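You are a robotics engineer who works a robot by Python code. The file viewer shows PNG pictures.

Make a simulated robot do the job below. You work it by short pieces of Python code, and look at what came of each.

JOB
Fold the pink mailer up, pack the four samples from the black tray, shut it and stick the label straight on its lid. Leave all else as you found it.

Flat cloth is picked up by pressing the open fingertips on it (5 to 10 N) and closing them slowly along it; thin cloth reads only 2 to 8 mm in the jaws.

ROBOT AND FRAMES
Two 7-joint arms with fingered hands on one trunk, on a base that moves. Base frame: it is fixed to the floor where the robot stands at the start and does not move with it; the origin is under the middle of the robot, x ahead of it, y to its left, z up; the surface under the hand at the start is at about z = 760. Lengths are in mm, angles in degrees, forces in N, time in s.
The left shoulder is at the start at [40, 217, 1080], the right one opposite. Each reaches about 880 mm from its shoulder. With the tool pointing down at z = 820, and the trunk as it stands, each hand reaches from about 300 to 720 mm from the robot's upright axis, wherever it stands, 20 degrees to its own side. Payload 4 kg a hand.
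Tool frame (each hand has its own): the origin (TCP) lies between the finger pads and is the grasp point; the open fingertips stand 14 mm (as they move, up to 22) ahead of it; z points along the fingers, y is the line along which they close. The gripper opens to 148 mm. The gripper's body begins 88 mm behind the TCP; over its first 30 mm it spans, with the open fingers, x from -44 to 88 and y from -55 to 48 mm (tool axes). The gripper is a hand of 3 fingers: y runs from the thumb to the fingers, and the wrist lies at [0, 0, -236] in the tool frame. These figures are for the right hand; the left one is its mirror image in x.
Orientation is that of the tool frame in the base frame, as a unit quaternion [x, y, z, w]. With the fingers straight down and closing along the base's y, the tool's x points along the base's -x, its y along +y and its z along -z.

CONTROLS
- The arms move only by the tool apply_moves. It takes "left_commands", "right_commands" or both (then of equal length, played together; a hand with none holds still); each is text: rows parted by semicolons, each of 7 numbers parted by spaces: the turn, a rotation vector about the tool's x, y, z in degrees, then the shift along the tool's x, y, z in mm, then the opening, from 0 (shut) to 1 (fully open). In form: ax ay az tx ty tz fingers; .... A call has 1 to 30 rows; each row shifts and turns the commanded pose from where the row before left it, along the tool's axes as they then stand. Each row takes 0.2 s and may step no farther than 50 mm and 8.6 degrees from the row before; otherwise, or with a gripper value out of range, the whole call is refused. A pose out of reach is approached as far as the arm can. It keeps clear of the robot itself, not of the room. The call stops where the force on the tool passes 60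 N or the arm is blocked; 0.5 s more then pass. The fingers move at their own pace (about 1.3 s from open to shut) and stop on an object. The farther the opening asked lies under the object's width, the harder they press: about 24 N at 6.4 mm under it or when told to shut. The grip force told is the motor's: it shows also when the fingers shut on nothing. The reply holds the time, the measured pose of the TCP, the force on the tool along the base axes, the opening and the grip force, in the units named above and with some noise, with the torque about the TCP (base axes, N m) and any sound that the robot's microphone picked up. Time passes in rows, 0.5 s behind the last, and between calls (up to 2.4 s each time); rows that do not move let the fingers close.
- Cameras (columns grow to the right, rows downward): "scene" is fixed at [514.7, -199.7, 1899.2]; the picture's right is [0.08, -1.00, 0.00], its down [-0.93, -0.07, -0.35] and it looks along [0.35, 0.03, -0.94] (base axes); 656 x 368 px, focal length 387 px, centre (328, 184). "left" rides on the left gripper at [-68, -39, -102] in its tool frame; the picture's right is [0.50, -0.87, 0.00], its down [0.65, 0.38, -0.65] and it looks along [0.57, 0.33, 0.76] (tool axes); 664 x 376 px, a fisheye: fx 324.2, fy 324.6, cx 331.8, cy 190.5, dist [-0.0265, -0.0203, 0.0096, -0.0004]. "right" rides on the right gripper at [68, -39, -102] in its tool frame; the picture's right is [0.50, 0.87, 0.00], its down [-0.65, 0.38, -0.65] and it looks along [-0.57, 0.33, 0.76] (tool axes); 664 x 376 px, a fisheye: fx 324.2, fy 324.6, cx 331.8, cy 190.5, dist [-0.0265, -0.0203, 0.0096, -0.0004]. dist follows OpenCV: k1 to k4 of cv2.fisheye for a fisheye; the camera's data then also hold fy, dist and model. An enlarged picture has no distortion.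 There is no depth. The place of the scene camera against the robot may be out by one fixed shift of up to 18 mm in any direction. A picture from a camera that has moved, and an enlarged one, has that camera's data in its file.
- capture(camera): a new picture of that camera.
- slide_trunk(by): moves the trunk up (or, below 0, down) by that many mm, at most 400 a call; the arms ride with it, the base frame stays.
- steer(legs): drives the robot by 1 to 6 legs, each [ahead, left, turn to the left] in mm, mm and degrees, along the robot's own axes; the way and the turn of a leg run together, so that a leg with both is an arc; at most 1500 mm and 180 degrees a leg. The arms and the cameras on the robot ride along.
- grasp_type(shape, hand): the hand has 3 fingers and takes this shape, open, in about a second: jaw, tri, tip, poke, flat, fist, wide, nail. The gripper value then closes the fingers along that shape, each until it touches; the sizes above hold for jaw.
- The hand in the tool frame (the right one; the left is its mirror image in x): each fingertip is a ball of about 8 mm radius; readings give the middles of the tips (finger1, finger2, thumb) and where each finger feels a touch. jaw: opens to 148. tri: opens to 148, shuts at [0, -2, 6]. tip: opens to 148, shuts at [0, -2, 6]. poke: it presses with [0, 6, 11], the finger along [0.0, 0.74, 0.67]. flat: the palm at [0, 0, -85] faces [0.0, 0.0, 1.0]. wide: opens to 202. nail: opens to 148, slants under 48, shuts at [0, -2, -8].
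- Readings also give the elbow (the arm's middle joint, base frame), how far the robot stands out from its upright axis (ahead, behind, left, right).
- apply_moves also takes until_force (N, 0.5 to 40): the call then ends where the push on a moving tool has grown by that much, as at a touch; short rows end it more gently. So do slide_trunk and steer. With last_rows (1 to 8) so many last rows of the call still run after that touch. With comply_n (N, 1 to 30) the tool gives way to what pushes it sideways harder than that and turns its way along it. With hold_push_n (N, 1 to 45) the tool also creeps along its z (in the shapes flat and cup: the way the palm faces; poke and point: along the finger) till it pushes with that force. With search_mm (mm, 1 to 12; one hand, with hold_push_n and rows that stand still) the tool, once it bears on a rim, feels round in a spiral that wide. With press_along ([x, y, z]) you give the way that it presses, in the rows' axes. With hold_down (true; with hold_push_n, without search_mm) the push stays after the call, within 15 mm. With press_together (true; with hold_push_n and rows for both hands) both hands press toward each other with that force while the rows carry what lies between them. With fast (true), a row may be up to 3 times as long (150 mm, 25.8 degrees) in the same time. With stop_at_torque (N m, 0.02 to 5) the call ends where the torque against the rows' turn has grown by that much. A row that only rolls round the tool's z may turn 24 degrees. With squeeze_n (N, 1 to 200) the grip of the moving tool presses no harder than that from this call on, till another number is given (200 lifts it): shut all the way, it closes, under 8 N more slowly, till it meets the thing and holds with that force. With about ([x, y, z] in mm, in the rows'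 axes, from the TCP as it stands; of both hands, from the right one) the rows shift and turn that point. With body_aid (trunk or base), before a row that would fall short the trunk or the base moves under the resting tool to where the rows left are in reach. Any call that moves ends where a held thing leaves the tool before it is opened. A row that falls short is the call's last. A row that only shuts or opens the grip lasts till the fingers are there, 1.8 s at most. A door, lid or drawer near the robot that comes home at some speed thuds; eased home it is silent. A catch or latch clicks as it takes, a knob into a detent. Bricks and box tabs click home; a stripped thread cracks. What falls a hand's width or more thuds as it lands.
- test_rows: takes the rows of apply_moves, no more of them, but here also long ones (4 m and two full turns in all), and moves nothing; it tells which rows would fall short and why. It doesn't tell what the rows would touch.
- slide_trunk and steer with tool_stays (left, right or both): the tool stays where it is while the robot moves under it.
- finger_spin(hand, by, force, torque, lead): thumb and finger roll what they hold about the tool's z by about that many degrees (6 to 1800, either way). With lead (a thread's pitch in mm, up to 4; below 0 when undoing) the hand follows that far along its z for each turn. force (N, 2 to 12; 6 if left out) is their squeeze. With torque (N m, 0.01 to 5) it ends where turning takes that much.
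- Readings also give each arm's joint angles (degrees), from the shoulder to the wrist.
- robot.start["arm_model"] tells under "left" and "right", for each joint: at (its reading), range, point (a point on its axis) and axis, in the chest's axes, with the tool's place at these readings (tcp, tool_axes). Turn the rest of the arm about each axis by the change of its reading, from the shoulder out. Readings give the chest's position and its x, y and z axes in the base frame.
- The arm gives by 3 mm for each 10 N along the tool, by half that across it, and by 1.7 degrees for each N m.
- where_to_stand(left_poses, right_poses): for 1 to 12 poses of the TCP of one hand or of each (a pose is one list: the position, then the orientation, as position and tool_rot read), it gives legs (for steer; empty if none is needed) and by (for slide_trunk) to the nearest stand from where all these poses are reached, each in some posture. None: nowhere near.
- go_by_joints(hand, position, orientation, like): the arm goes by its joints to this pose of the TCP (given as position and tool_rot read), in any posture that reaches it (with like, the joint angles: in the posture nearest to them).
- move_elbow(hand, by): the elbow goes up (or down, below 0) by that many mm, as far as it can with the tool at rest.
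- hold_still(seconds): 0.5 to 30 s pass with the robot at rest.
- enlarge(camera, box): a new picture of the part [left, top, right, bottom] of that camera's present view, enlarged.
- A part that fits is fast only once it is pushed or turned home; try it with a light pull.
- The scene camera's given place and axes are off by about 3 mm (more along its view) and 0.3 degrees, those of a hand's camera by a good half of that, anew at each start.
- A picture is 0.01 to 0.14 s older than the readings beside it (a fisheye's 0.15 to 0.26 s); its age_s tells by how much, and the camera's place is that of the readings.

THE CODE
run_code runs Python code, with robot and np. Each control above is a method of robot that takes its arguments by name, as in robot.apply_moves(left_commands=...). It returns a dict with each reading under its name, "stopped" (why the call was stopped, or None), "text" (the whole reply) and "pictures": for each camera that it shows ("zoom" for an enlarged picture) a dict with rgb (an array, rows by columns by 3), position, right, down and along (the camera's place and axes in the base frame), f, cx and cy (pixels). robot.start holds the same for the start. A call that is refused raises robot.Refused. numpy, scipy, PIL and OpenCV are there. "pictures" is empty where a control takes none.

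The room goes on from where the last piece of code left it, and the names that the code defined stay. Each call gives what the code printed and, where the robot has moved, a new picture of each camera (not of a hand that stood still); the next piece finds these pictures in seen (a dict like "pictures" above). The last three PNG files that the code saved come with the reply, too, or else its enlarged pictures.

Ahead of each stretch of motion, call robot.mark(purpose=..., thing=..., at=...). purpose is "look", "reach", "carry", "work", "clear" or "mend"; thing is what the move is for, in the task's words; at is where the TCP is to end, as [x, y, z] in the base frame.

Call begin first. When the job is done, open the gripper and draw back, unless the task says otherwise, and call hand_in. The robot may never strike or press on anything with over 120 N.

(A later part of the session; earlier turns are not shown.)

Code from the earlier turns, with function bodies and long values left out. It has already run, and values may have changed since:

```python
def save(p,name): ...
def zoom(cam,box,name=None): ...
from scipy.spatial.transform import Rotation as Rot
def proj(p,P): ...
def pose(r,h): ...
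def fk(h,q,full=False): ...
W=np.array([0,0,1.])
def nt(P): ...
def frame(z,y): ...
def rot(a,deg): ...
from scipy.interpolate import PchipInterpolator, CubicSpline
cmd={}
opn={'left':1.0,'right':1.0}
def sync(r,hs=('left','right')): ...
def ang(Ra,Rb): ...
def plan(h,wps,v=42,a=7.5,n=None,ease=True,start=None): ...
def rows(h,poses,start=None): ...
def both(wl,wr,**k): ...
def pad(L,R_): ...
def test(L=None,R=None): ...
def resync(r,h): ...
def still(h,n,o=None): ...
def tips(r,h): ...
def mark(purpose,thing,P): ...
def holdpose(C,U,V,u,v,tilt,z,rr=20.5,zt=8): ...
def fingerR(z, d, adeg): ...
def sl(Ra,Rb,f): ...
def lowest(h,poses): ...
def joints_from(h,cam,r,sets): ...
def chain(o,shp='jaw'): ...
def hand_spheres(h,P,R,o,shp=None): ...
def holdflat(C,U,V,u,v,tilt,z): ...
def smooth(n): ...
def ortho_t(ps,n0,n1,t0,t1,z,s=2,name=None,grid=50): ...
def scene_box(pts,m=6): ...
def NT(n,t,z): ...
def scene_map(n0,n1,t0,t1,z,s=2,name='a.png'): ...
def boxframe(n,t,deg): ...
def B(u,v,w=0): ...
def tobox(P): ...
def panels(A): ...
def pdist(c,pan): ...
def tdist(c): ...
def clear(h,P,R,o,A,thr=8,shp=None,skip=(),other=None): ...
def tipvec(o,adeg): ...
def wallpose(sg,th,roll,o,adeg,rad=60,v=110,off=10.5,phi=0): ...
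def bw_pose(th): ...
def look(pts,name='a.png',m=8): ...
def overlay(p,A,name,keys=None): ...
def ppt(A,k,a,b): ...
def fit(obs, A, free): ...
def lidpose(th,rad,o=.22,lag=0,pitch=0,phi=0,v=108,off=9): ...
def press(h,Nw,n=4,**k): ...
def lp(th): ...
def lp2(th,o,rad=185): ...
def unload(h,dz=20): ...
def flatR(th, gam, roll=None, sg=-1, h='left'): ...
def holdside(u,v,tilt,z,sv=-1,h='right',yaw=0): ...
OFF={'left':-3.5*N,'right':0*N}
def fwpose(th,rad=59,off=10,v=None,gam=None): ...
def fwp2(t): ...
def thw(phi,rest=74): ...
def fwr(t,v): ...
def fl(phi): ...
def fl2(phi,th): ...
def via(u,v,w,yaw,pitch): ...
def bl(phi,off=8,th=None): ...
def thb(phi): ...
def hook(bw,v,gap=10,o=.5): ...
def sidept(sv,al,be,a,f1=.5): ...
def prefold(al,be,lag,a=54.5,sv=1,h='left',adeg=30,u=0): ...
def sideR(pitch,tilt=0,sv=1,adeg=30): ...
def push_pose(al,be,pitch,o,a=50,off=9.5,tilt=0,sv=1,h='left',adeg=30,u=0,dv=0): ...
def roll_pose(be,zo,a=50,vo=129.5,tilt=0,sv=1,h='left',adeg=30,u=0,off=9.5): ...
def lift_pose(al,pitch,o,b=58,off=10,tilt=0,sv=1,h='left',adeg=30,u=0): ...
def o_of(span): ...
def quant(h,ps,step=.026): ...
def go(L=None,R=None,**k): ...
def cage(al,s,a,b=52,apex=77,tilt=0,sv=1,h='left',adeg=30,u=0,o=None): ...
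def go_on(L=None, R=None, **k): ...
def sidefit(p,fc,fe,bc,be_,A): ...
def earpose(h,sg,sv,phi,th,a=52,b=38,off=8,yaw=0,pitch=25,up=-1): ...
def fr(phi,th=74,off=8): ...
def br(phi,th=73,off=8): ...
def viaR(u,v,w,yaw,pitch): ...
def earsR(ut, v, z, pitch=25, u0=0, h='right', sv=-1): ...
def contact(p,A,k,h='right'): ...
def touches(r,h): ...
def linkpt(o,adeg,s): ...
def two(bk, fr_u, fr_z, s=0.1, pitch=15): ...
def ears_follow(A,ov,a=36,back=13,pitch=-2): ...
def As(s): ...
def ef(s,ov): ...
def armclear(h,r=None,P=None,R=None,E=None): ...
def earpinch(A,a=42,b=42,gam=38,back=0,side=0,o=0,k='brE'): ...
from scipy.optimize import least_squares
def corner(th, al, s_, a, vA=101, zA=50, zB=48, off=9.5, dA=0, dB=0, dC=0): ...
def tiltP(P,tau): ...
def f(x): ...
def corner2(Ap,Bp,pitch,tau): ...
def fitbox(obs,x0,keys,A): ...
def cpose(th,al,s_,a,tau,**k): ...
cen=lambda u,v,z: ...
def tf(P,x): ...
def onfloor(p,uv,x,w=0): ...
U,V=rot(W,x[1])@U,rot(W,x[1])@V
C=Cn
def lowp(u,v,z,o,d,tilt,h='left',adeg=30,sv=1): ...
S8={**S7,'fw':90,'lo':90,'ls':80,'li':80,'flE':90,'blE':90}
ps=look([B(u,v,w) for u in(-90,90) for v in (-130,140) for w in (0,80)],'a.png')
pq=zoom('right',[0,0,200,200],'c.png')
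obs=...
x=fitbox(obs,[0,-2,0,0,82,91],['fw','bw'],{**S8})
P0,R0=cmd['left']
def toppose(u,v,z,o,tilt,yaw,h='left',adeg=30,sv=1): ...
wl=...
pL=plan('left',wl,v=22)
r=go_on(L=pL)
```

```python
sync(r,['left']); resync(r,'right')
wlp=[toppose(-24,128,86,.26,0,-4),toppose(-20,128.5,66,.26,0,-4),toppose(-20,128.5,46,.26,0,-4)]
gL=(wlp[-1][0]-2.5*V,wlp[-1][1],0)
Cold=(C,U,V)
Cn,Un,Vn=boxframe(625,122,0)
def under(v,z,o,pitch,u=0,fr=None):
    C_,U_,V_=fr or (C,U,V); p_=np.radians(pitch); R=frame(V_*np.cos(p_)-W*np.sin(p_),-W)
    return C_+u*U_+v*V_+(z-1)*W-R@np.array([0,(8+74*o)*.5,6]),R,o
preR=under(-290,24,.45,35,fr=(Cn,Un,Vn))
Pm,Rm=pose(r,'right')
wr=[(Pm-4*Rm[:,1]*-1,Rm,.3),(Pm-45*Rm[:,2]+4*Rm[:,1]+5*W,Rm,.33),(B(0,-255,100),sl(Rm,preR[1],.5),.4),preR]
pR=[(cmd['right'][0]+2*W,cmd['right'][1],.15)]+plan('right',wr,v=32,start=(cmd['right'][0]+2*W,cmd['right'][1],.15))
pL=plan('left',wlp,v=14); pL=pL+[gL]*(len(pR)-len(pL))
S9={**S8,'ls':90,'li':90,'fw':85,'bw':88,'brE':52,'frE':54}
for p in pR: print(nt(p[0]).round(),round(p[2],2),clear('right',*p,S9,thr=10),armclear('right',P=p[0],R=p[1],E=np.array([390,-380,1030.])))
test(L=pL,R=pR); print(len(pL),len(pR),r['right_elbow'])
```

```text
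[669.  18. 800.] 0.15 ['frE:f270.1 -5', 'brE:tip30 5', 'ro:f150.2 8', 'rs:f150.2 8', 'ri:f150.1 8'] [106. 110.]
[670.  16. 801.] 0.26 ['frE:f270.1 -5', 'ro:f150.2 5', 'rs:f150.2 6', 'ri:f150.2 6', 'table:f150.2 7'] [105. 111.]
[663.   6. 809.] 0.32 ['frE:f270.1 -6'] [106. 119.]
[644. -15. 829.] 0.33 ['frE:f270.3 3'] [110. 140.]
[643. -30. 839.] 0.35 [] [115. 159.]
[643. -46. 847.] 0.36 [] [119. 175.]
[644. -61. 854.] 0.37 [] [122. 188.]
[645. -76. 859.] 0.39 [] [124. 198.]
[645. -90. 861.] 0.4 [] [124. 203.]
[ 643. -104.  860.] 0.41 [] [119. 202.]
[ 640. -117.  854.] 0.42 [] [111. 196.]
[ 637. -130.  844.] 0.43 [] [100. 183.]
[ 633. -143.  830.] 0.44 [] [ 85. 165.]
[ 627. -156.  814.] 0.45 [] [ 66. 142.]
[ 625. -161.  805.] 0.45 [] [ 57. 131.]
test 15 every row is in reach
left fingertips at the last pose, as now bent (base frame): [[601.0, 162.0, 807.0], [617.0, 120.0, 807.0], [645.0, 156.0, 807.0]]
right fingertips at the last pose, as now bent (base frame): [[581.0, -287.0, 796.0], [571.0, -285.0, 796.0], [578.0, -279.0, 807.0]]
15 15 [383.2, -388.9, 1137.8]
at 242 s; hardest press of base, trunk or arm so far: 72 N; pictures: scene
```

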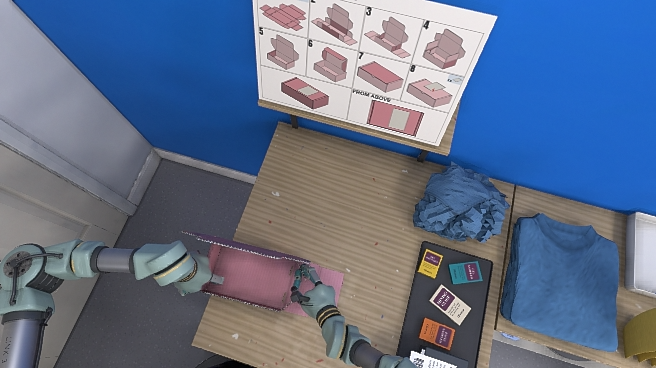

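```python
st=(cmd['right'][0]+3*W,cmd['right'][1],.14)
wr=[(Pm+10*W+2*Rm[:,1],Rm,.22),(Pm+40*W-22*Rm[:,2]+3*Rm[:,1],Rm,.3),(B(0,-250,108),sl(Rm,preR[1],.5),.4),preR]
pR=[st]+plan('right',wr,v=32,start=st)
pL=plan('left',wlp,v=14); pL=pL+[gL]*(len(pR)-len(pL))
for p in pR[:6]: print(nt(p[0]).round(),round(p[2],2),clear('right',*p,S9,thr=8))
mark('reach','the left double wall and the flat right wall of the mailer',preR[0])
r=go(L=pL,R=pR); print(touches(r,'left'),armclear('right',r))
scene_map(490,770,-160,330,762,2,'b.png')
```

```text
[669.  18. 801.] 0.14 ['frE:f270.1 -5', 'brE:tip30 4']
[669.  15. 812.] 0.22 ['frE:f270.1 3']
[660.   5. 846.] 0.29 []
[654.  -8. 857.] 0.32 []
[651. -24. 862.] 0.34 []
[649. -43. 865.] 0.36 []
t 245.5 stopped: None
  left P [621.3 145.5 812.6] nt [577.47 271.5  812.6 ] F(n,t,w) [-0.1   0.49 -0.3 ] tq [ 0.03 -0.04 -0.03] w 2.7 g 24.0 q [  77.   35.  -88.  108. -136.  107.   72.]
     err [-0.4   2.73 -0.4 ] [0.06 0.09 0.02]
  right P [ 575.3 -289.   803.2] nt [ 622.81 -163.07  803.2 ] F(n,t,w) [ 0.66 -0.68 -1.1 ] tq [ 0.03 -0.    0.02] w 64.0 g 0.0 q [  85.   54. -123.   68.  -34.   75. -136.]
     err [-2.55 -1.5  -2.16] [-0.08  0.82  0.26]
  >> left_touch: [-, [11.3, 7.3, 3.5], -]
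  >> left joints allow a turn about the tool's z of: [260.0, -120.0]
  >> right joints allow a turn about the tool's z of: [320.0, -40.0]
  >> hardest press of base, trunk or arm so far: 72 N
  >> stops so far: 1
[None, array([-23.2, 101.7,  48.1]), None] [ 56. 129.]
at 245 s; hardest press of base, trunk or arm so far: 72 N; pictures: scene, right, left, b.png
```

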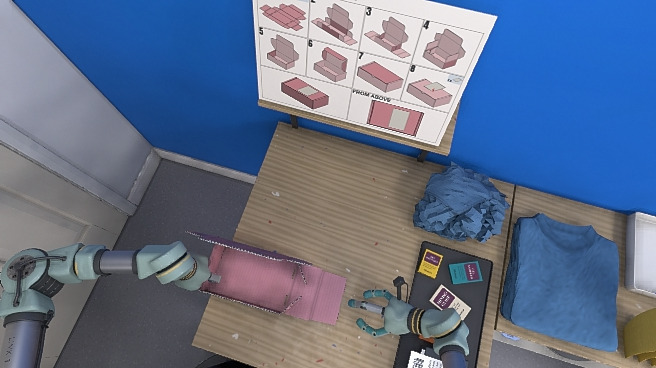

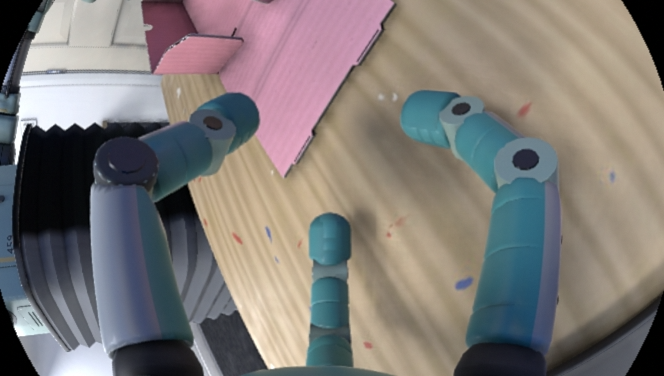

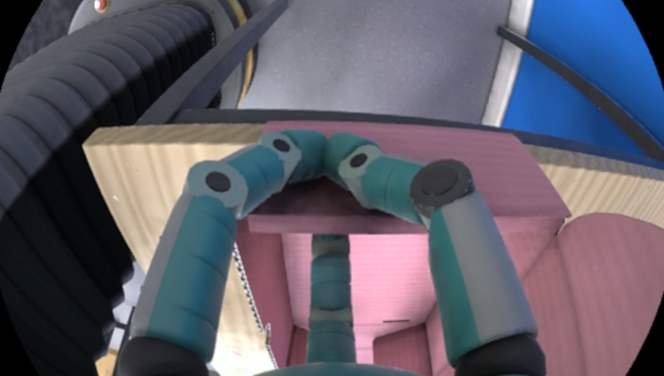

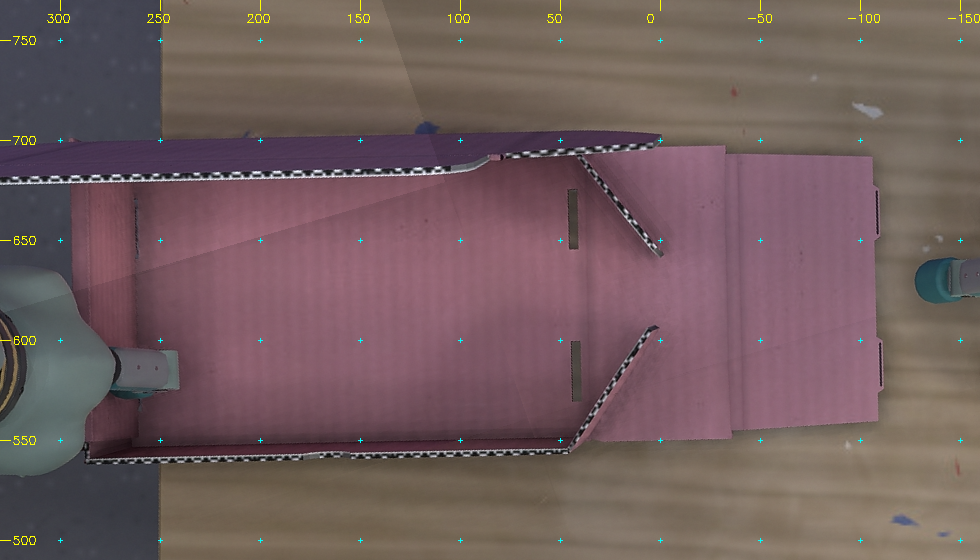

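```python
C,U,V=boxframe(620.4,152.6,1.1); sync(r)
P0,R0=cmd['left']; Pl=np.array([(P0-C)@U,(P0-C)@V,P0[2]-C[2]])
def carried(n,t,yaw,tau):
    C_,U_,V_=boxframe(n,t,yaw); P=C_+Pl[0]*U_+Pl[1]*V_+Pl[2]*W; R=rot(W,yaw-1.1)@R0
    o=C_+118*V_-2*W; Q=rot(U_,-tau); return o+Q@(P-o)+.5*W,Q@R,0
pL=plan('left',[carried(624,130,.3,0),carried(625,122,0,3),carried(625,122,0,10)],v=12,a=3.5)
mark('carry','the mailer',pL[-1][0])
r=go(L=pL); print(r['left_fingertips'])
C,U,V=boxframe(625,122,0)
ps=look([B(u,v,w) for u in(-90,110) for v in (-300,140) for w in (0,100)],'a.png')
pr=robot.capture(camera='right')['pictures']['right']; save(pr,'b.png')
```

```text
t 247.1 stopped: None
  left P [624.1 124.6 811.3] nt [584.56 251.63 811.3 ] F(n,t,w) [-0.24  0.15 -0.1 ] tq [ 0.11 -0.01  0.04] w 2.8 g 23.7 q [  72.   37.  -81.  107. -132.  100.   70.]
     err [ 0.36  0.77 -0.71] [ 0.31 -0.2   0.13]
  >> left_touch: [-, [12.6, 7.3, 4.2], -]
  >> left joints allow a turn about the tool's z of: [260.0, -130.0]
  >> hardest press of base, trunk or arm so far: 72 N
  >> stops so far: 1
[[-3.9, 5.1, 6.3], [15.8, 7.2, 4.6], [0.0, -3.0, 4.7]]
at 247 s; hardest press of base, trunk or arm so far: 72 N; pictures: scene, left, a.png, b.png
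```

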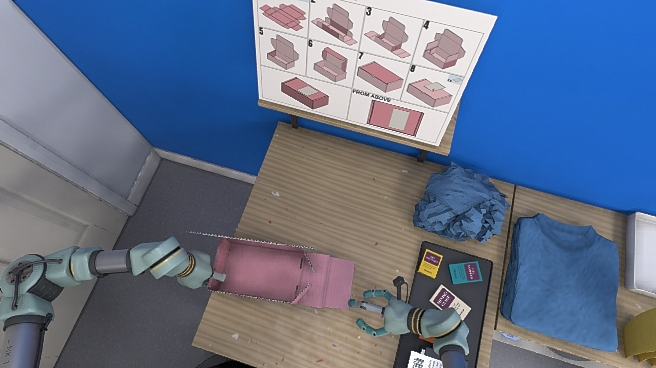

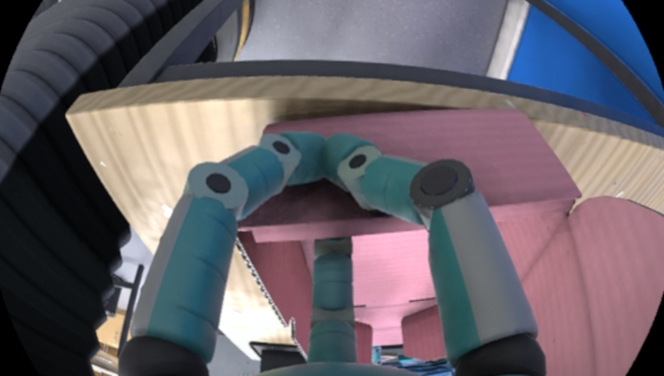

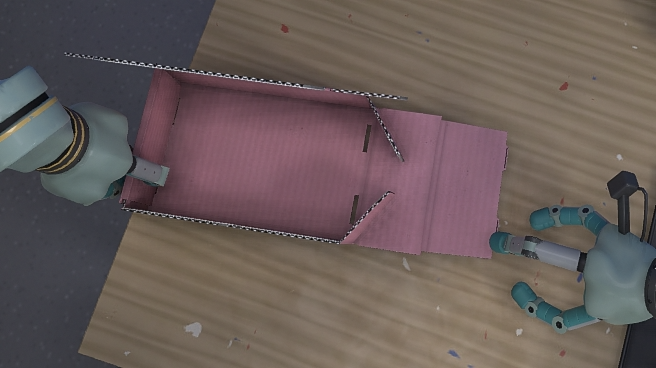

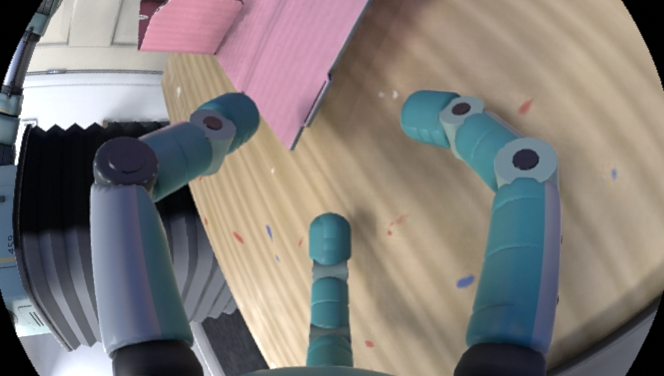

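```python
def fit6(obs,A,keys=(),x0=None):
    def tf6(P,x): return C+Rot.from_rotvec(np.radians(x[0]*U+x[1]*V+x[2]*W)).as_matrix()@(P-C)+x[3]*U+x[4]*V+x[5]*W
    def f(x):
        Ax={**A,**dict(zip(keys,x[6:]))}
        return np.concatenate([proj(p,tf6(ppt(Ax,k,*ab),x))-uv for p,uv,k,ab in obs])
    s=least_squares(f,x0 or [0]*6+[A[k] for k in keys],loss='soft_l1',f_scale=2); print(s.x.round(1),s.fun.round(1).reshape(-1,2).tolist())
    return lambda P: tf6(P,s.x)
S9={**S9,'fw':87,'bw':90,'lid':11}
pl=seen['left']
obs=[(ps,(491,257),'ri',(68,-66)),(ps,(507,132),'ri',(68,66)),(ps,(421,254),'ro',(70,-73.5)),(ps,(442,116),'ro',(70,73.5)),(ps,(366,138),'floor',(38,-110)),(ps,(123,208),'fw',(70,113.5)),(ps,(341,242),'fw',(70,-113.5)),
     (pr,(292,150),'ri',(68,-66)),(pr,(217,55),'ro',(0,-73.5)),(pl,(523,111),'lo',(0,73.5)),(pl,(580,196),'lo',(70,73.5)),(pl,(264,130),'lo',(0,-73.5))]
T6=fit6(obs,S9)
for k,ab in (('ri',(68,-66)),('ri',(68,66)),('floor',(-72,116)),('floor',(72,116)),('floor',(-72,-116)),('floor',(72,-116))): print(k,ab,tobox(T6(ppt(S9,k,*ab))).round(1))
```

```text
[-5.4  1.2  8.1 13.1  9.6 14.3] [[3.0, 1.2], [2.4, -1.1], [0.1, 1.1], [-0.3, -0.8], [1.5, 0.5], [-0.9, -0.5], [-0.7, -2.2], [0.1, -0.5], [-0.0, 1.4], [-2.4, -0.7], [1.7, 1.5], [-0.6, -3.3]]
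ri (68, -66) [ -15.3 -257.4   40.3]
ri (68, 66) [ 115.4 -239.    36.8]
floor (-72, 116) [-74.6 113.8   5.5]
floor (72, 116) [ 68.  133.9   1.7]
floor (-72, -116) [ -41.8 -114.9   27. ]
floor (72, -116) [100.8 -94.8  23.2]
at 247 s; hardest press of base, trunk or arm so far: 72 N; pictures: none, as the robot has not moved
```

```python
C,U,V=boxframe(638.1,131.6,8.1)
wr=[under(-284,20,.45,35),under(-238,20,.45,35)]
pR=plan('right',wr,v=22)
for p in pR: print(tobox(p[0]).round(),clear('right',*p,{},thr=12,skip=())[-1:],armclear('right',P=p[0],R=p[1],E=np.array(r['right_elbow'])))
mark('reach','the right side wall of the mailer',pR[-1][0])
r=go(R=pR); print(touches(r,'right'),armclear('right',r),[tobox(t).round() for t in tips(r,'right')])
ps=look([B(u,v,w) for u in(-90,110) for v in (-300,140) for w in (0,100)],'a.png')
```

```text
[ -40. -288.   42.] [] [ 67. 129.]
[ -15. -284.   41.] [] [ 82. 128.]
[  -1. -278.   40.] [] [ 91. 127.]
[   1. -268.   40.] [] [ 91. 127.]
[   1. -244.   40.] ['ri:tip30 11'] [ 90. 127.]
[  -0. -231.   40.] ['ri:tip30 11'] [ 89. 127.]
t 249.5 stopped: None
  right P [ 637.6 -233.2  801.4] nt [672.15 -95.54 801.4 ] F(n,t,w) [ 0.44  0.81 -0.3 ] tq [-0.01 -0.01  0.01] w 64.0 g 0.0 q [  81.   40. -119.   52.  -38.   85. -140.]
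     err [1.8  1.28 0.04] [-0.07  0.12 -0.04]
  >> left_touch: [-, [11.5, 6.2, 4.8], -]
  >> right joints allow a turn about the tool's z of: [320.0, -40.0]
  >> hardest press of base, trunk or arm so far: 72 N
  >> stops so far: 1
[] [ 93. 127.] [array([  36., -236.,   21.]), array([ -32., -236.,   20.]), array([   2., -202.,   69.])]
at 249 s; hardest press of base, trunk or arm so far: 72 N; pictures: scene, right, a.png
```

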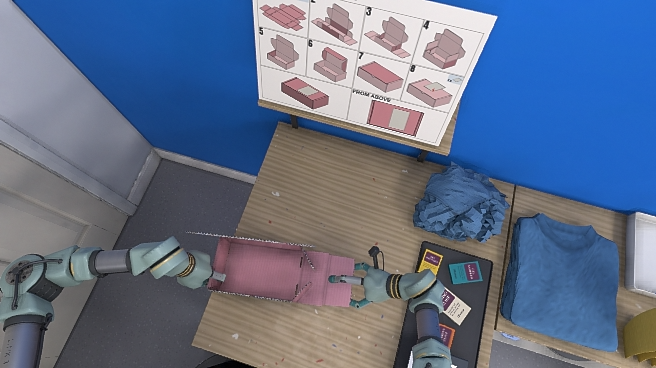

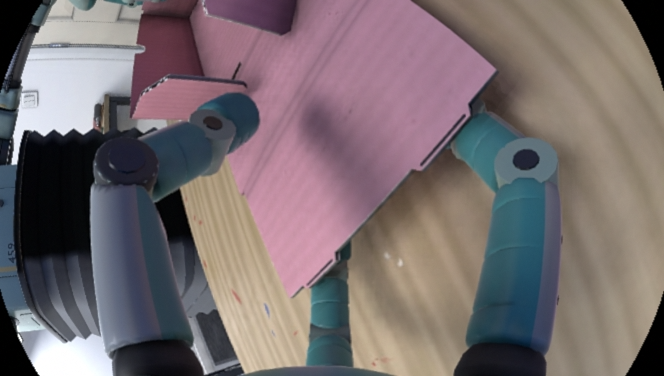

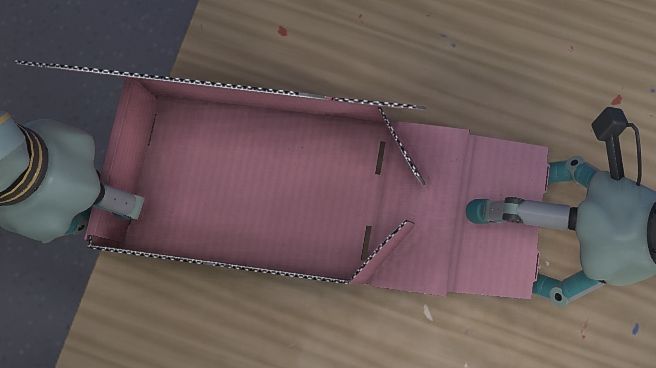

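```python
def holdears(vt,vp,zp,beta=0,du=0,dz=0):
    T=B(du,vt,9.5+dz); M=B(du,vp,zp+dz); y=M-T; s=np.linalg.norm(y); y/=s
    z=np.cross(y,U); z*=-np.sign(z[2]); R=rot(V,beta)@frame(z,y); rr=s/1.5
    return T-R@np.array([0,-rr,6])+OFF['left'],R,(rr-8)/74
S10={**S9,'lid':11,'brE':53,'frE':53}
def cl(p,A,thr=8,h='left',**k): return clear(h,p[0]-OFF[h],p[1],p[2],A,thr=thr,**k)
oth=('right',*cmd['right'],.45)
h1=holdears(-65,-152,50,0,-20,75); h2=holdears(-65,-152,50,2,-10,45); h3=holdears(-65,-152,50,6,-3,22); h4=holdears(-65,-152,50,7,-4,0)
for p in (h1,h2,h3,h4): print(tobox(p[0]).round(),round(p[2],2),cl(p,S10,14,other=oth))
for ph in (100,110,120,130):
    p=holdears(-65,-110,52,7,-4); print(ph,round(p[2],2),cl(p,{**S10,'brE':ph,'frE':ph,'lid':-2,'ro':88},8))
print([tobox(p[0]-OFF['left']+p[1]@tipvec(p[2],a)).round() for a in (30,150,270)])
sync(r,['left']); P0,R0=cmd['left']
st=(P0,R0,.26)
wl=[(P0-25*R0[:,2],R0,.28),(P0-58*R0[:,2]-5*V,sl(R0,h1[1],.12),.35),(B(-28,10,125),sl(R0,h1[1],.55),.55),h1,h2]
pL=[(P0,R0,.15),st]+plan('left',wl,v=36,start=st)
for p in pL: print(tobox(p[0]).round(),round(p[2],2),cl(p,S10,16,other=oth))
test(L=pL+[h3,h4,holdears(-65,-110,52,7,-4)])
```

```text
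[ -23. -120.  117.] 0.76 ['rF:f30.1 5', 'tuck:wrist 10']
[ -12. -120.   87.] 0.76 ['lid:palm 6', 'rF:f30.1 -2', 'tuck:wrist -13']
[  -3. -120.   64.] 0.76 ['frE:tip150 12', 'brE:f30.3 12', 'lid:palm -7', 'rF:f30.1 -9', 'tuck:wrist -36']
[  -4. -120.   42.] 0.76 ['floor:tip270 0', 'frE:f150.3 3', 'brE:f30.2 3', 'lid:wrist -22', 'rF:f30.1 -5', 'tuck:wrist -40', 'table:tip270 2']
100 0.45 ['floor:tip270 0', 'frE:f150.3 -9', 'brE:f30.3 -9', 'lid:f30.1 3', 'tuck:wrist 7', 'ro:tip30 -1', 'rs:f150.3 5', 'table:tip270 2']
110 0.45 ['floor:tip270 0', 'frE:f150.3 -7', 'brE:f30.3 -10', 'lid:f30.1 3', 'tuck:wrist 7', 'ro:tip30 -1', 'rs:f150.3 5', 'table:tip270 2']
120 0.45 ['floor:tip270 0', 'frE:f150.3 -1', 'brE:f30.2 -11', 'lid:f30.1 3', 'tuck:wrist 7', 'ro:tip30 -1', 'rs:f150.3 5', 'table:tip270 2']
130 0.45 ['floor:tip270 0', 'frE:f150.2 4', 'brE:f30.2 -7', 'lid:f30.1 3', 'tuck:wrist 7', 'ro:tip30 -1', 'rs:f150.3 5', 'table:tip270 2']
[array([  37., -110.,   47.]), array([ -34., -110.,   56.]), array([ -4., -65.,  10.])]
[-36. 127.  50.] 0.15 ['flE:tip30 -2', 'lo:tip30 1', 'ls:f30.3 4', 'li:tip30 -6']
[-36. 127.  50.] 0.26 ['flE:tip30 6', 'lo:tip30 9', 'ls:f30.3 9', 'li:tip30 2']
[-36. 130.  69.] 0.27 ['flE:tip30 3', 'lo:tip30 6', 'ls:tip30 -0', 'li:tip30 -1']
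[-35. 131. 102.] 0.33 []
[-34. 125. 113.] 0.39 []
[-33.  97. 119.] 0.44 []
[-31.  59. 123.] 0.49 ['tuck:palm 13']
[-29.  20. 125.] 0.53 ['tuck:palm 11']
[-27. -14. 125.] 0.59 ['tuck:palm 10']
[-26. -54. 124.] 0.65 ['tuck:palm 11']
[-24. -91. 122.] 0.71 ['lid:f30.1 11', 'rF:f30.1 10', 'tuck:palm 11']
[ -24. -116.  119.] 0.75 ['lid:f30.1 15', 'rF:f30.1 6', 'tuck:wrist 10']
[ -19. -120.  105.] 0.76 ['lid:f30.1 12', 'rF:f30.1 2', 'tuck:wrist -1']
[ -12. -120.   87.] 0.76 ['lid:palm 6', 'rF:f30.1 -2', 'tuck:wrist -13']
test 17 every row is in reach
left fingertips at the last pose, as now bent (base frame): [[636.0, -102.0, 805.0], [656.0, -104.0, 805.0], [640.0, -95.0, 799.0]]
at 249 s; hardest press of base, trunk or arm so far: 72 N; pictures: scene
```

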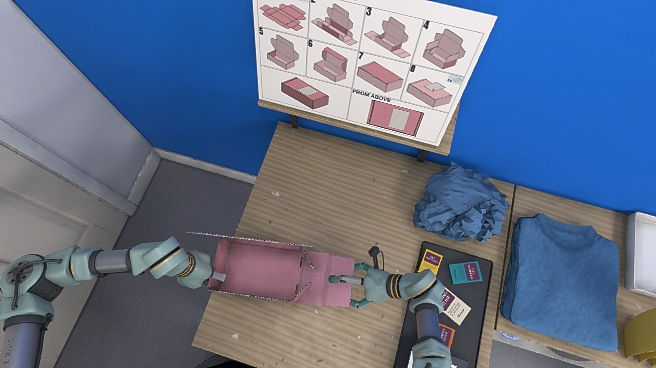

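```python
def holdears(vt,vp,zp,beta=0,du=0,dz=0,yaw=0):
    T=B(du,vt,9.5+dz); M=B(du,vp,zp+dz); y=M-T; s=np.linalg.norm(y); y/=s
    z=np.cross(y,U); z*=-np.sign(z[2]); R=rot(W,-yaw)@rot(V,beta)@frame(z,y); rr=s/1.5
    return T-R@np.array([0,-rr,6])+OFF['left'],R,(rr-8)/74
def mind(p,A,k,h='left'):
    c,rad,lab=hand_spheres(h,p[0]-OFF[h],p[1],p[2]); return (pdist(c,panels(A)[k])-rad).min()
def earang(p,k):
    for ph in range(135,85,-3):
        if mind(p,{**S10,k:ph},k)<0: return ph+3
    return 0
def lidang(p):
    for l in range(-10,13):
        A={**S10,'lid':l}
        if min(mind(p,A,k) for k in ('lid','tuck','rF'))<0: return l
    return 13
def wallang(p):
    for al in range(60,95):
        A={**S10,'ro':al}
        if min(mind(p,A,k) for k in ('ro','ri'))<0: return al
    return 95
for a in [(-65,-113,56,4,0,0,5),(-70,-113,56,4,0,0,6),(-75,-113,54,3,0,0,8),(-78,-114,52,3,2,0,7),(-80,-112,50,2,3,0,8),(-70,-116,58,3,2,0,6),(-72,-111,58,2,2,0,9)]:
    p=holdears(*a); print(a,round(p[2],2),'fr',earang(p,'frE'),'br',earang(p,'brE'),'lid',lidang(p),'wall',wallang(p),[tobox(p[0]-OFF['left']+p[1]@tipvec(p[2],x)).round().tolist() for x in (30,150)])
```

```text
(-65, -113, 56, 4, 0, 0, 5) 0.49 fr 126 br 129 lid -1 wall 81 [[37.0, -116.0, 53.0], [-39.0, -110.0, 59.0]]
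(-70, -113, 56, 4, 0, 0, 6) 0.46 fr 126 br 129 lid -2 wall 80 [[35.0, -117.0, 53.0], [-38.0, -109.0, 58.0]]
(-75, -113, 54, 3, 0, 0, 8) 0.42 fr 132 br 126 lid -4 wall 79 [[30.0, -118.0, 52.0], [-36.0, -108.0, 56.0]]
(-78, -114, 52, 3, 2, 0, 7) 0.39 fr 129 br 132 lid -3 wall 79 [[32.0, -118.0, 50.0], [-32.0, -110.0, 54.0]]
(-80, -112, 50, 2, 3, 0, 8) 0.36 fr 135 br 135 lid -4 wall 80 [[29.0, -116.0, 49.0], [-30.0, -108.0, 51.0]]
(-70, -116, 58, 3, 2, 0, 6) 0.49 fr 123 br 123 lid -2 wall 78 [[38.0, -120.0, 56.0], [-39.0, -112.0, 60.0]]
(-72, -111, 58, 2, 2, 0, 9) 0.45 fr 135 br 123 lid -5 wall 81 [[33.0, -116.0, 57.0], [-38.0, -105.0, 59.0]]
at 249 s; hardest press of base, trunk or arm so far: 72 N; pictures: none, as the robot has not moved
```

```python
h1=holdears(-40,-137,55,0,-22,80); h2=holdears(-40,-137,55,0,-16,58)
st=(P0,R0,.26)
wl=[(P0-25*R0[:,2],R0,.28),(P0-58*R0[:,2]-5*V,sl(R0,h1[1],.12),.35),(B(-32,20,128),sl(R0,h1[1],.55),.6),h1,h2]
pL=[(P0,R0,.15),st]+plan('left',wl,v=36,start=st)
for p in pL[4:]: print(tobox(p[0]).round(),round(p[2],2),cl(p,S10,14,other=oth))
mark('reach','the right ears and the floor of the mailer',h2[0])
r=go_on(L=pL); print(touches(r,'left'),touches(r,'right'))
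ps=look([B(u,v,w) for u in(-90,110) for v in (-300,140) for w in (0,100)],'a.png')
```

```text
[-35. 126. 113.] 0.39 []
[-34. 103. 120.] 0.45 []
[-34.  69. 125.] 0.51 []
[-33.  34. 128.] 0.57 []
[-31.   3. 128.] 0.64 ['tuck:palm 14']
[-29. -33. 128.] 0.71 ['tuck:palm 14']
[-27. -68. 127.] 0.79 ['lid:f30.1 13', 'tuck:palm 13']
[-26. -94. 126.] 0.84 ['lid:f30.1 7', 'rF:f30.1 7', 'tuck:palm 13']
[ -24. -102.  121.] 0.86 ['lid:f30.1 5', 'rF:f30.1 4', 'tuck:wrist 13']
[ -19. -102.  103.] 0.86 ['lid:f30.1 3', 'rF:f30.1 3', 'tuck:wrist 2']
t 254.6 stopped: None
  left P [ 625.5 -104.5  866.1] nt [633.56  27.83 866.1 ] F(n,t,w) [-0.04 -0.31 -0.1 ] tq [0.04 0.02 0.03] w 124.3 g 0.1 q [  67.    8.  -64.   88. -142.  102.  137.]
     err [ 0.31 -0.49  1.83] [0.06 0.07 0.01]
  >> left joints allow a turn about the tool's z of: [320.0, -50.0]
  >> hardest press of base, trunk or arm so far: 72 N
  >> stops so far: 1
[] []
at 255 s; hardest press of base, trunk or arm so far: 72 N; pictures: scene, left, a.png
```

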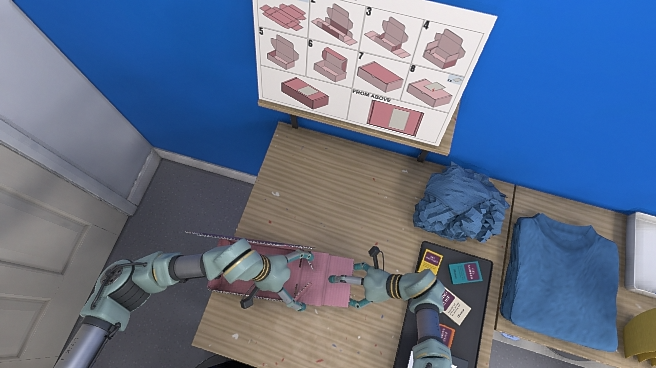

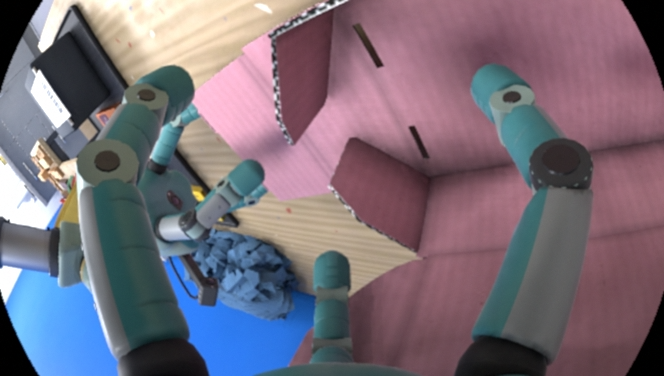

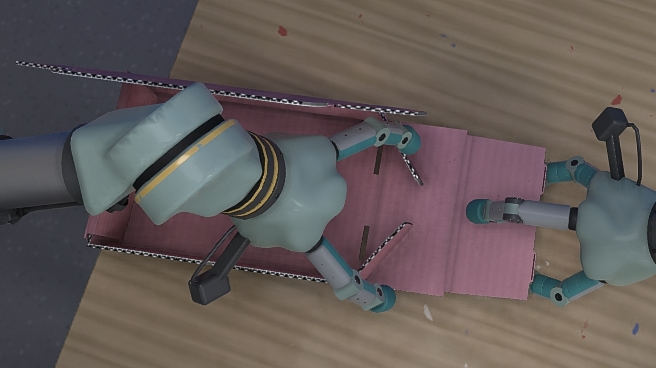

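```python
pl=seen['left']
obs=[(ps,(528,299),'ri',(68,-66)),(ps,(545,148),'ri',(68,66)),(ps,(444,295),'ro',(70,-73.5)),(ps,(467,130),'ro',(70,73.5)),(ps,(87,245),'fw',(70,113.5)),(ps,(365,244),'floor',(-38,-110)),
     (pl,(368,45),'floor',(-38,-110)),(pl,(419,142),'floor',(38,-110)),(pl,(430,177),'floor',(70.5,-112)),(pl,(418,253),'bw',(70,-113.5)),(pl,(331,188),'brE',(67,52)),(pl,(293,143),'frE',(67,52)),
     (ps,(421,184),'brE',(67,52)),(ps,(410,224),'frE',(67,52)),(ps,(425,114),'rF',(60,113)),(ps,(17,63),'lF',(60,113)),(pl,(273,35),'frE',(0,67))]
T6=fit6(obs,S10,keys=['fw','bw','frE','brE','lid'])
for k,ab in (('ri',(68,0)),('floor',(0,116)),('floor',(0,-116)),('floor',(0,-40))): print(k,ab,tobox(T6(ppt(S10,k,*ab))).round(1))
```

```text
[-3.1 -0.   0.4  4.2  3.6  9.9 84.4 90.2 55.2 51.2 11.9] [[2.1, 0.2], [2.4, 0.8], [0.0, 1.0], [0.0, 0.2], [0.5, 2.2], [0.2, -1.2], [2.1, 1.0], [0.8, -1.0], [2.3, -3.4], [-3.1, 2.0], [-1.8, -1.3], [-0.9, -0.8], [-1.1, -8.4], [-2.3, -0.5], [-0.7, 0.5], [-0.6, -0.7], [0.5, 1.5]]
ri (68, 0) [   6.2 -257.5   24.1]
floor (0, 116) [  3.3 119.4   3.6]
floor (0, -116) [   5.1 -112.2   16.2]
floor (0, -40) [  4.5 -36.4  12. ]
at 255 s; hardest press of base, trunk or arm so far: 72 N; pictures: none, as the robot has not moved
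```

```python
C=C+2*U+2*V
S10={**S10,'fw':84.5,'bw':86,'frE':55,'brE':51,'lid':12}
sync(r)
hs=lambda dz,vp=-137,zp=55,beta=0,du=0: holdears(-40,vp,zp,beta,du,dz)
wl=[hs(36,du=-6),hs(16,du=0,beta=1),hs(0,du=0,beta=2),hs(-7,du=0,beta=2)]
wr=[under(-246,12,.45,27)]
pL,pR=both(wl,wr,v=14,a=4)
for a,b in zip(pL,pR): print(tobox(a[0]).round(),cl(a,S10,6,other=('right',*b)),'|',clear('right',*b,{},thr=4,skip=()),armclear('right',P=b[0],R=b[1],E=np.array(r['right_elbow'])))
mark('work','the floor of the mailer',pL[-1][0])
r=go(L=pL,R=pR,squeeze_n=10); print(touches(r,'left'),touches(r,'right'),armclear('right',r))
ps=look([B(u,v,w) for u in(-90,110) for v in (-300,140) for w in (0,100)],'a.png')
```

```text
[ -18. -103.   99.] [] | [] [ 91. 123.]
[ -13. -102.   89.] [] | [] [ 87. 117.]
[  -8. -102.   78.] ['lid:f30.1 5', 'rF:f30.2 4', 'tuck:wrist 4'] | [] [ 84. 112.]
[  -4. -102.   67.] ['frE:tip150 5', 'brE:tip30 4', 'lid:f30.1 2', 'rF:f30.2 1', 'tuck:wrist -2'] | [] [ 80. 106.]
[  -2. -102.   55.] ['frE:f150.3 -1', 'brE:f30.3 -2', 'lid:f30.1 2', 'rF:f30.1 1', 'tuck:wrist -7'] | [] [ 77. 100.]
[  -2. -102.   44.] ['floor:tip270 -1', 'frE:f150.3 -7', 'brE:f30.3 -7', 'lid:f30.1 3', 'rF:f30.1 2', 'tuck:wrist -8', 'table:tip270 1'] | ['ri:tip30 4'] [73. 94.]
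[  -2. -102.   38.] ['floor:tip270 -7', 'frE:f150.3 -10', 'brE:f30.2 -10', 'lid:wrist 2', 'rF:f30.1 3', 'tuck:wrist -7', 'table:tip270 -5'] | ['ri:tip30 3'] [72. 91.]
t 256.5 stopped: None
  left P [ 643.1 -103.2  804.8] nt [650.5   32.76 804.8 ] F(n,t,w) [-1.85  0.53 13.2 ] tq [0.9  0.14 0.11] w 124.5 g 0.0 q [  63.    6.  -66.   78. -141.   96.  131.]
     err [-1.42  0.12  5.56] [ 1.15 -0.33 -0.02]
  right P [ 635.9 -241.9  793. ] nt [ 672.3 -104.4  793. ] F(n,t,w) [ 0.5  -0.92  0.2 ] tq [ 0.01 -0.01 -0.02] w 63.9 g 0.1 q [  75.   36. -116.   37.  -37.  100. -153.]
     err [-1.29  1.6  -1.12] [-0.59 -0.32  0.06]
  >> left_touch: [-, -, [5.6, -74.9, 13.3]]
  >> left joints allow a turn about the tool's z of: [320.0, -50.0]
  >> right joints allow a turn about the tool's z of: [330.0, -20.0]
  >> hardest press of base, trunk or arm so far: 72 N
  >> stops so far: 1
[None, None, array([  0.6, -38.6,   1.1])] [] [66. 92.]
at 256 s; hardest press of base, trunk or arm so far: 72 N; pictures: scene, right, left, a.png
```

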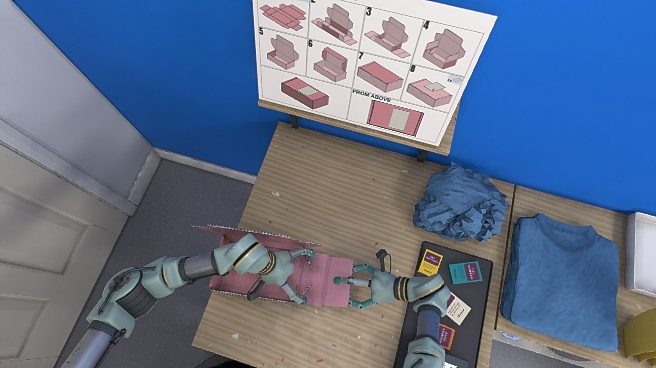

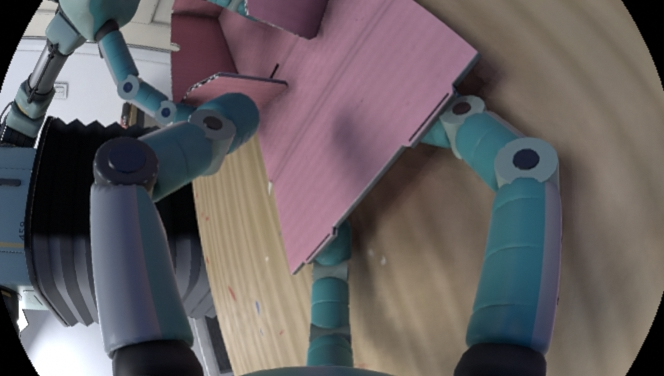

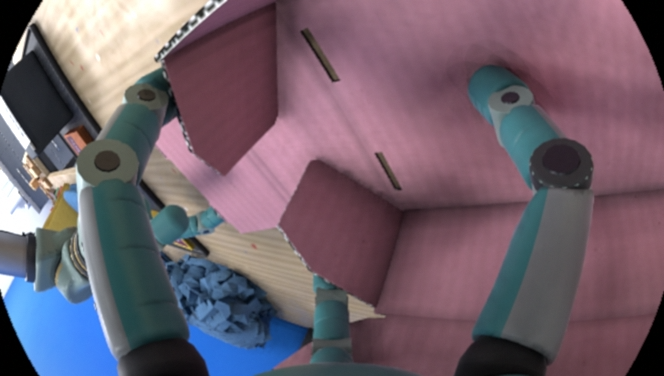

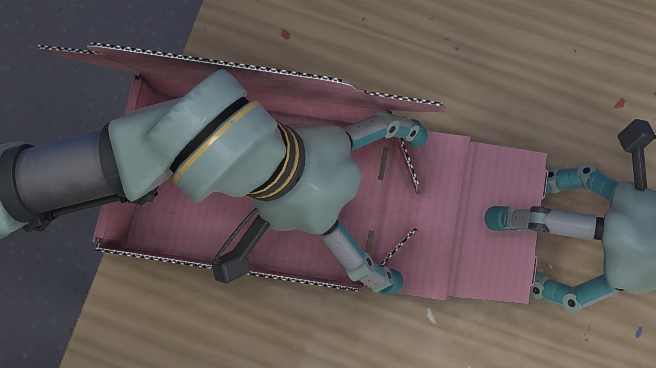

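```python
def earang(p,k):
    ok=[ph for ph in range(60,136,2) if mind(p,{**S10,k:ph},k)>=-.5]
    return ok[0] if ok else None
for vp,zp in ((-128,55),(-125,55),(-122,55),(-125,48),(-122,48),(-126,42)):
    p=hs(0,vp,zp,2); print(vp,zp,round(p[2],2),earang(p,'frE'),earang(p,'brE'),'lid',lidang(p),'wall',wallang(p))
def flap(al,b,off=9.5,sl_=None):
    # finger centre on the outer face of the straight right flap
    t=np.radians(al); return -(116.5+b*np.cos(t)+off*np.sin(t)), b*np.sin(t)-off*np.cos(t)
def Rright(pitch,roll):
    p_=np.radians(pitch); z=V*np.cos(p_)-W*np.sin(p_); return frame(z,-W)@rot([0,0,1],roll)
for ro in (0,60,-60): print(ro,[tobox(C+Rright(25,ro)@tipvec(.58,a)).round().tolist() for a in (30,150,270)])
print(r['right_joint angles'],r['right_elbow'],r['chest position'])
```

```text
-128 55 0.78 96 104 lid 10 wall 69
-125 55 0.76 102 114 lid 10 wall 72
-122 55 0.74 108 122 lid 10 wall 75
-125 48 0.73 108 118 lid 10 wall 69
-122 48 0.71 114 124 lid 10 wall 73
-126 42 0.72 106 116 lid 10 wall 65
0 [[44.0, -5.0, -25.0], [-44.0, -5.0, -25.0], [0.0, 27.0, 45.0]]
60 [[0.0, -16.0, -48.0], [-44.0, 16.0, 22.0], [44.0, 16.0, 22.0]]
-60 [[44.0, 16.0, 22.0], [0.0, -16.0, -48.0], [-44.0, 16.0, 22.0]]
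[74.6, 35.6, -116.4, 37.2, -37.3, 100.3, -153.1] [389.5, -365.5, 1039.2] [143.9, 100.0, 1133.9]
at 256 s; hardest press of base, trunk or arm so far: 72 N; pictures: none, as the robot has not moved
```

```python
pL=[hs(-8,vp,55,2) for vp in (-133,-129,-125,-125)]
print([round(p[2],3) for p in pL])
mark('work','the right ears of the mailer',pL[-1][0])
r=go(L=pL,quiet=True); r=press('left',22,n=3); print(touches(r,'left'),[tobox(t).round() for t in tips(r,'left')])
def lifter(al,b,up,o,pitch,roll):
    v,z=flap(al,b); R=Rright(pitch,roll); return B(up,v,z)-R@tipvec(o,30),R,o
KA=np.array([(8,130,36,.45,27,0),(22,130,34,.5,28,0),(38,129,29,.62,28,-12),(50,128,24,.71,27,-35),(58,127,23,.72,26,-56),(62,126,24,.71,25,-66),(66,125,30,.63,25,-66),(70,124,36,.56,25,-63)],float)
fA=PchipInterpolator([0,2.5,5.5,8.5,11.5,13,15,17],KA); pA=[lifter(*k) for k in fA(np.arange(1,18))]
prev=cmd['right']; othL=('left',*pose(r,'left'),opn['left'])
for k,p in zip(fA(np.arange(1,18)),pA):
    print(round(k[0]),round(ang(prev[1],p[1]),1),round(np.linalg.norm(prev[0]-p[0])),[tobox(p[0]+p[1]@tipvec(p[2],a)).round().tolist() for a in (30,150,270)],clear('right',*p,{**S10,'ro':k[0],'lid':4},thr=6,other=othL)); prev=p
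test(R=pA)
ps=look([B(u,v,w) for u in(-90,110) for v in (-300,140) for w in (0,100)],'a.png')
```

```text
[np.float64(0.825), np.float64(0.792), np.float64(0.76), np.float64(0.76)]
t 259.1 stopped: None
  left P [643.7 -94.7 800.9] nt [649.32  41.2  800.9 ] F(n,t,w) [-0.58 -0.63 20.7 ] tq [0.82 0.06 0.03] w 106.6 g 0.5 q [  59.    8.  -62.   80. -142.   94.  130.]
     err [-1.38  0.36  2.8 ] [ 0.75 -0.64 -0.01]
  >> left_mean force: [0.24, -1.55, 17.23]
  >> left_still pressing with: 22
  >> left_touch: [[-60.4, 27.6, -15.3], [60.1, 27.9, -18.7], [4.5, -56.1, 14.2]]
  >> right_mean force: [0.46, -0.12, -0.4]
  >> left joints allow a turn about the tool's z of: [320.0, -60.0]
  >> hardest press of base, trunk or arm so far: 72 N
  >> stops so far: 1
[array([ -63.4, -110.6,   67.7]), array([  57.2, -109.2,   67.8]), array([ -0.1, -49.8,   1.4])] [array([ -56., -124.,   51.]), array([  50., -124.,   48.]), array([ -4., -50.,  10.])]
14 0.6 10 [[35.0, -245.0, 22.0], [-38.0, -245.0, 22.0], [-1.0, -216.0, 78.0]] ['ri:f150.3 -1']
19 0.4 14 [[35.0, -242.0, 34.0], [-42.0, -242.0, 34.0], [-4.0, -211.0, 92.0]] ['ri:f30.3 -0']
25 0.5 14 [[33.0, -238.0, 46.0], [-47.0, -239.0, 45.0], [-7.0, -206.0, 107.0]] ['ri:tip30 0']
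30 3.5 13 [[32.0, -233.0, 57.0], [-53.0, -236.0, 52.0], [-16.0, -200.0, 120.0]] ['ri:tip30 1']
36 5.3 11 [[30.0, -227.0, 67.0], [-60.0, -234.0, 55.0], [-28.0, -194.0, 130.0]] ['ri:tip30 0']
40 5.7 9 [[28.0, -221.0, 76.0], [-64.0, -233.0, 54.0], [-40.0, -189.0, 136.0]] ['ri:tip30 0']
45 7.7 7 [[26.0, -215.0, 83.0], [-67.0, -233.0, 49.0], [-54.0, -187.0, 137.0]] ['ri:tip30 0']
48 8.4 5 [[24.0, -209.0, 89.0], [-65.0, -233.0, 42.0], [-67.0, -186.0, 134.0]] ['ri:tip30 0']
52 7.5 3 [[24.0, -203.0, 94.0], [-58.0, -233.0, 36.0], [-74.0, -186.0, 128.0]] ['ri:tip30 1']
54 7.1 3 [[23.0, -199.0, 98.0], [-51.0, -233.0, 30.0], [-79.0, -187.0, 121.0]] ['ri:tip30 1']
57 6.9 4 [[23.0, -194.0, 101.0], [-41.0, -231.0, 26.0], [-82.0, -188.0, 113.0]] ['ri:tip30 0']
59 7.5 6 [[23.0, -189.0, 104.0], [-30.0, -229.0, 21.0], [-83.0, -189.0, 104.0]] ['ri:tip30 0']
62 5.9 6 [[24.0, -184.0, 107.0], [-19.0, -225.0, 20.0], [-80.0, -189.0, 97.0]] ['ri:tip30 0']
64 0.0 7 [[27.0, -180.0, 109.0], [-14.0, -219.0, 25.0], [-74.0, -184.0, 99.0]] ['ri:tip30 0']
66 0.0 9 [[30.0, -176.0, 110.0], [-8.0, -213.0, 32.0], [-64.0, -180.0, 101.0]] ['ri:tip30 1']
68 0.9 8 [[33.0, -172.0, 112.0], [-5.0, -206.0, 38.0], [-57.0, -175.0, 105.0]] ['ri:tip30 0']
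70 2.1 8 [[36.0, -168.0, 113.0], [-3.0, -200.0, 44.0], [-50.0, -170.0, 109.0]] ['ri:tip30 0']
test 17 right hand would fall short: row 12, 13 (row 12: joint 7 at its end (1 is at the shoulder); short by 5.0 mm and 7.0 degrees; another posture of the arm reaches the last pose; with body_aid the robot looks for a place from which the rows are in reach)
right fingertips at the last pose, as now bent (base frame): [[668.0, -173.0, 868.0], [635.0, -197.0, 812.0], [599.0, -170.0, 865.0]]
at 259 s; hardest press of base, trunk or arm so far: 72 N; pictures: scene, left, a.png
```

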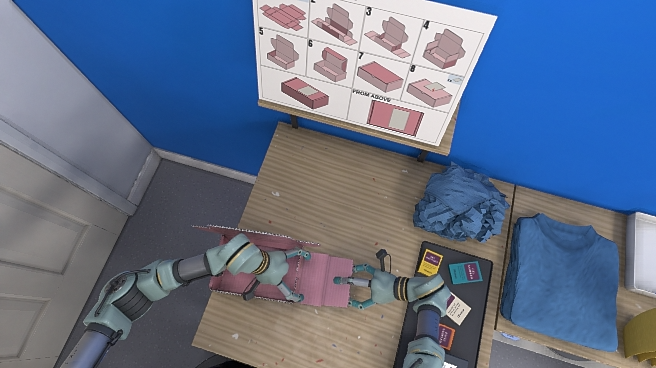

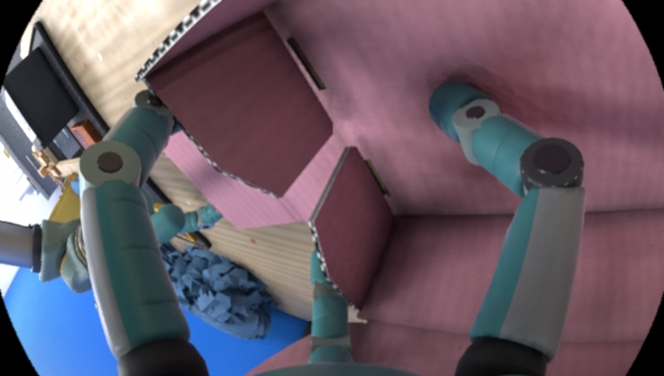

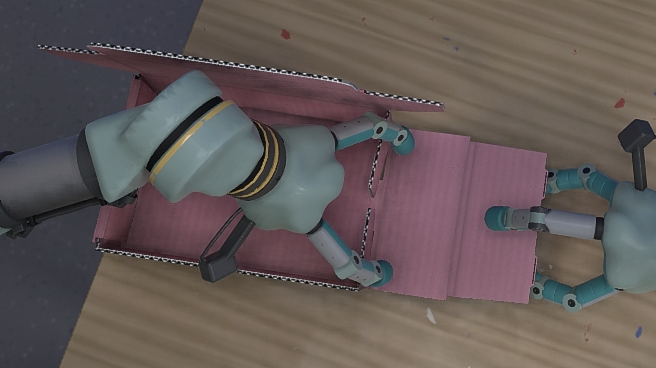

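```python
def Rright(pitch,roll,yaw=0):
    p_=np.radians(pitch); z=V*np.cos(p_)-W*np.sin(p_); return rot(W,-yaw)@frame(z,-W)@rot([0,0,1],roll)
def lifter(al,b,up,o,pitch,roll,yaw=0):
    v,z=flap(al,b); R=Rright(pitch,roll,yaw); return B(up,v,z)-R@tipvec(o,30),R,o
def pathA(pit,yaw,rollmax):
    KA=np.array([(8,130,36,.45,27,0,0),(22,130,34,.5,27+(pit-27)*.3,0,yaw*.2),(38,129,29,.62,27+(pit-27)*.6,.18*rollmax,yaw*.5),(50,128,24,.71,pit,.53*rollmax,yaw*.8),(58,127,23,.72,pit,.85*rollmax,yaw),(62,126,24,.71,pit,rollmax,yaw),(66,125,30,.63,pit,rollmax,yaw),(70,124,36,.56,pit,rollmax+1,yaw*.8)],float)
    fA=PchipInterpolator([0,2.5,5.5,8.5,11.5,13,15,17],KA); ks=fA(np.arange(1,18)); return ks,[lifter(*k) for k in ks]
def offs(p,al):
    t=np.radians(al); q=tobox(p[0]+p[1]@tipvec(p[2],270)); return round(q[0]),round(-(q[1]+116.5)*np.sin(t)-q[2]*np.cos(t),1)
for pit,yaw,rm in ((36,0,-63),(42,0,-63),(27,-8,-55),(34,-7,-56),(27,10,-73)):
    ks,pA=pathA(pit,yaw,rm); print(pit,yaw,rm,[offs(p,k[0]) for k,p in list(zip(ks,pA))[9:]])
    print('   ',robot.test_rows(right_commands=rows('right',pA))['text'].split('\n')[0][:200])
```

```text
36 0 -63 [(-78, np.float64(-18.8)), (-82, np.float64(-7.2)), (-83, np.float64(5.2)), (-81, np.float64(14.4)), (-74, np.float64(14.1)), (-64, np.float64(13.8)), (-57, np.float64(13.1)), (-50, np.float64(12.0))]
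    right hand would fall short: row 13 (row 13: joint 7 at its end (1 is at the shoulder); short by 3.0 mm and 3.0 degrees; another posture of the arm reaches the last pose; with body_aid the robot looks
42 0 -63 [(-78, np.float64(-19.6)), (-82, np.float64(-7.8)), (-83, np.float64(5.0)), (-81, np.float64(14.7)), (-74, np.float64(14.4)), (-64, np.float64(14.0)), (-57, np.float64(13.3)), (-50, np.float64(12.1))]
    every row is in reach
27 -8 -55 [(-76, np.float64(-15.1)), (-80, np.float64(-4.2)), (-81, np.float64(6.8)), (-80, np.float64(14.9)), (-73, np.float64(15.1)), (-64, np.float64(15.1)), (-56, np.float64(14.1)), (-49, np.float64(11.9))]
    right hand would fall short: row 11, 12, 13 (row 11: joint 7 at its end (1 is at the shoulder); short by 2.0 mm and 5.0 degrees; another posture of the arm reaches the last pose; with body_aid the rob
34 -7 -56 [(-77, np.float64(-17.2)), (-80, np.float64(-5.9)), (-82, np.float64(5.7)), (-80, np.float64(14.3)), (-74, np.float64(14.5)), (-64, np.float64(14.4)), (-57, np.float64(13.4)), (-49, np.float64(11.3))]
    right hand would fall short: row 12, 13 (row 12: joint 7 at its end (1 is at the shoulder); short by 3.0 mm and 4.0 degrees; another posture of the arm reaches the last pose; with body_aid the robot l
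27 10 -73 [(-78, np.float64(-19.5)), (-81, np.float64(-8.5)), (-81, np.float64(3.9)), (-78, np.float64(13.0)), (-72, np.float64(12.1)), (-62, np.float64(11.3)), (-55, np.float64(11.0)), (-48, np.float64(11.5))]
    right hand would fall short: row 13, 14, 15, 16, 17 (row 13: joint 7 at its end (1 is at the shoulder); short by 6.0 mm and 6.0 degrees; another posture of the arm reaches the last pose; with body_aid
at 259 s; hardest press of base, trunk or arm so far: 72 N; pictures: scene
```

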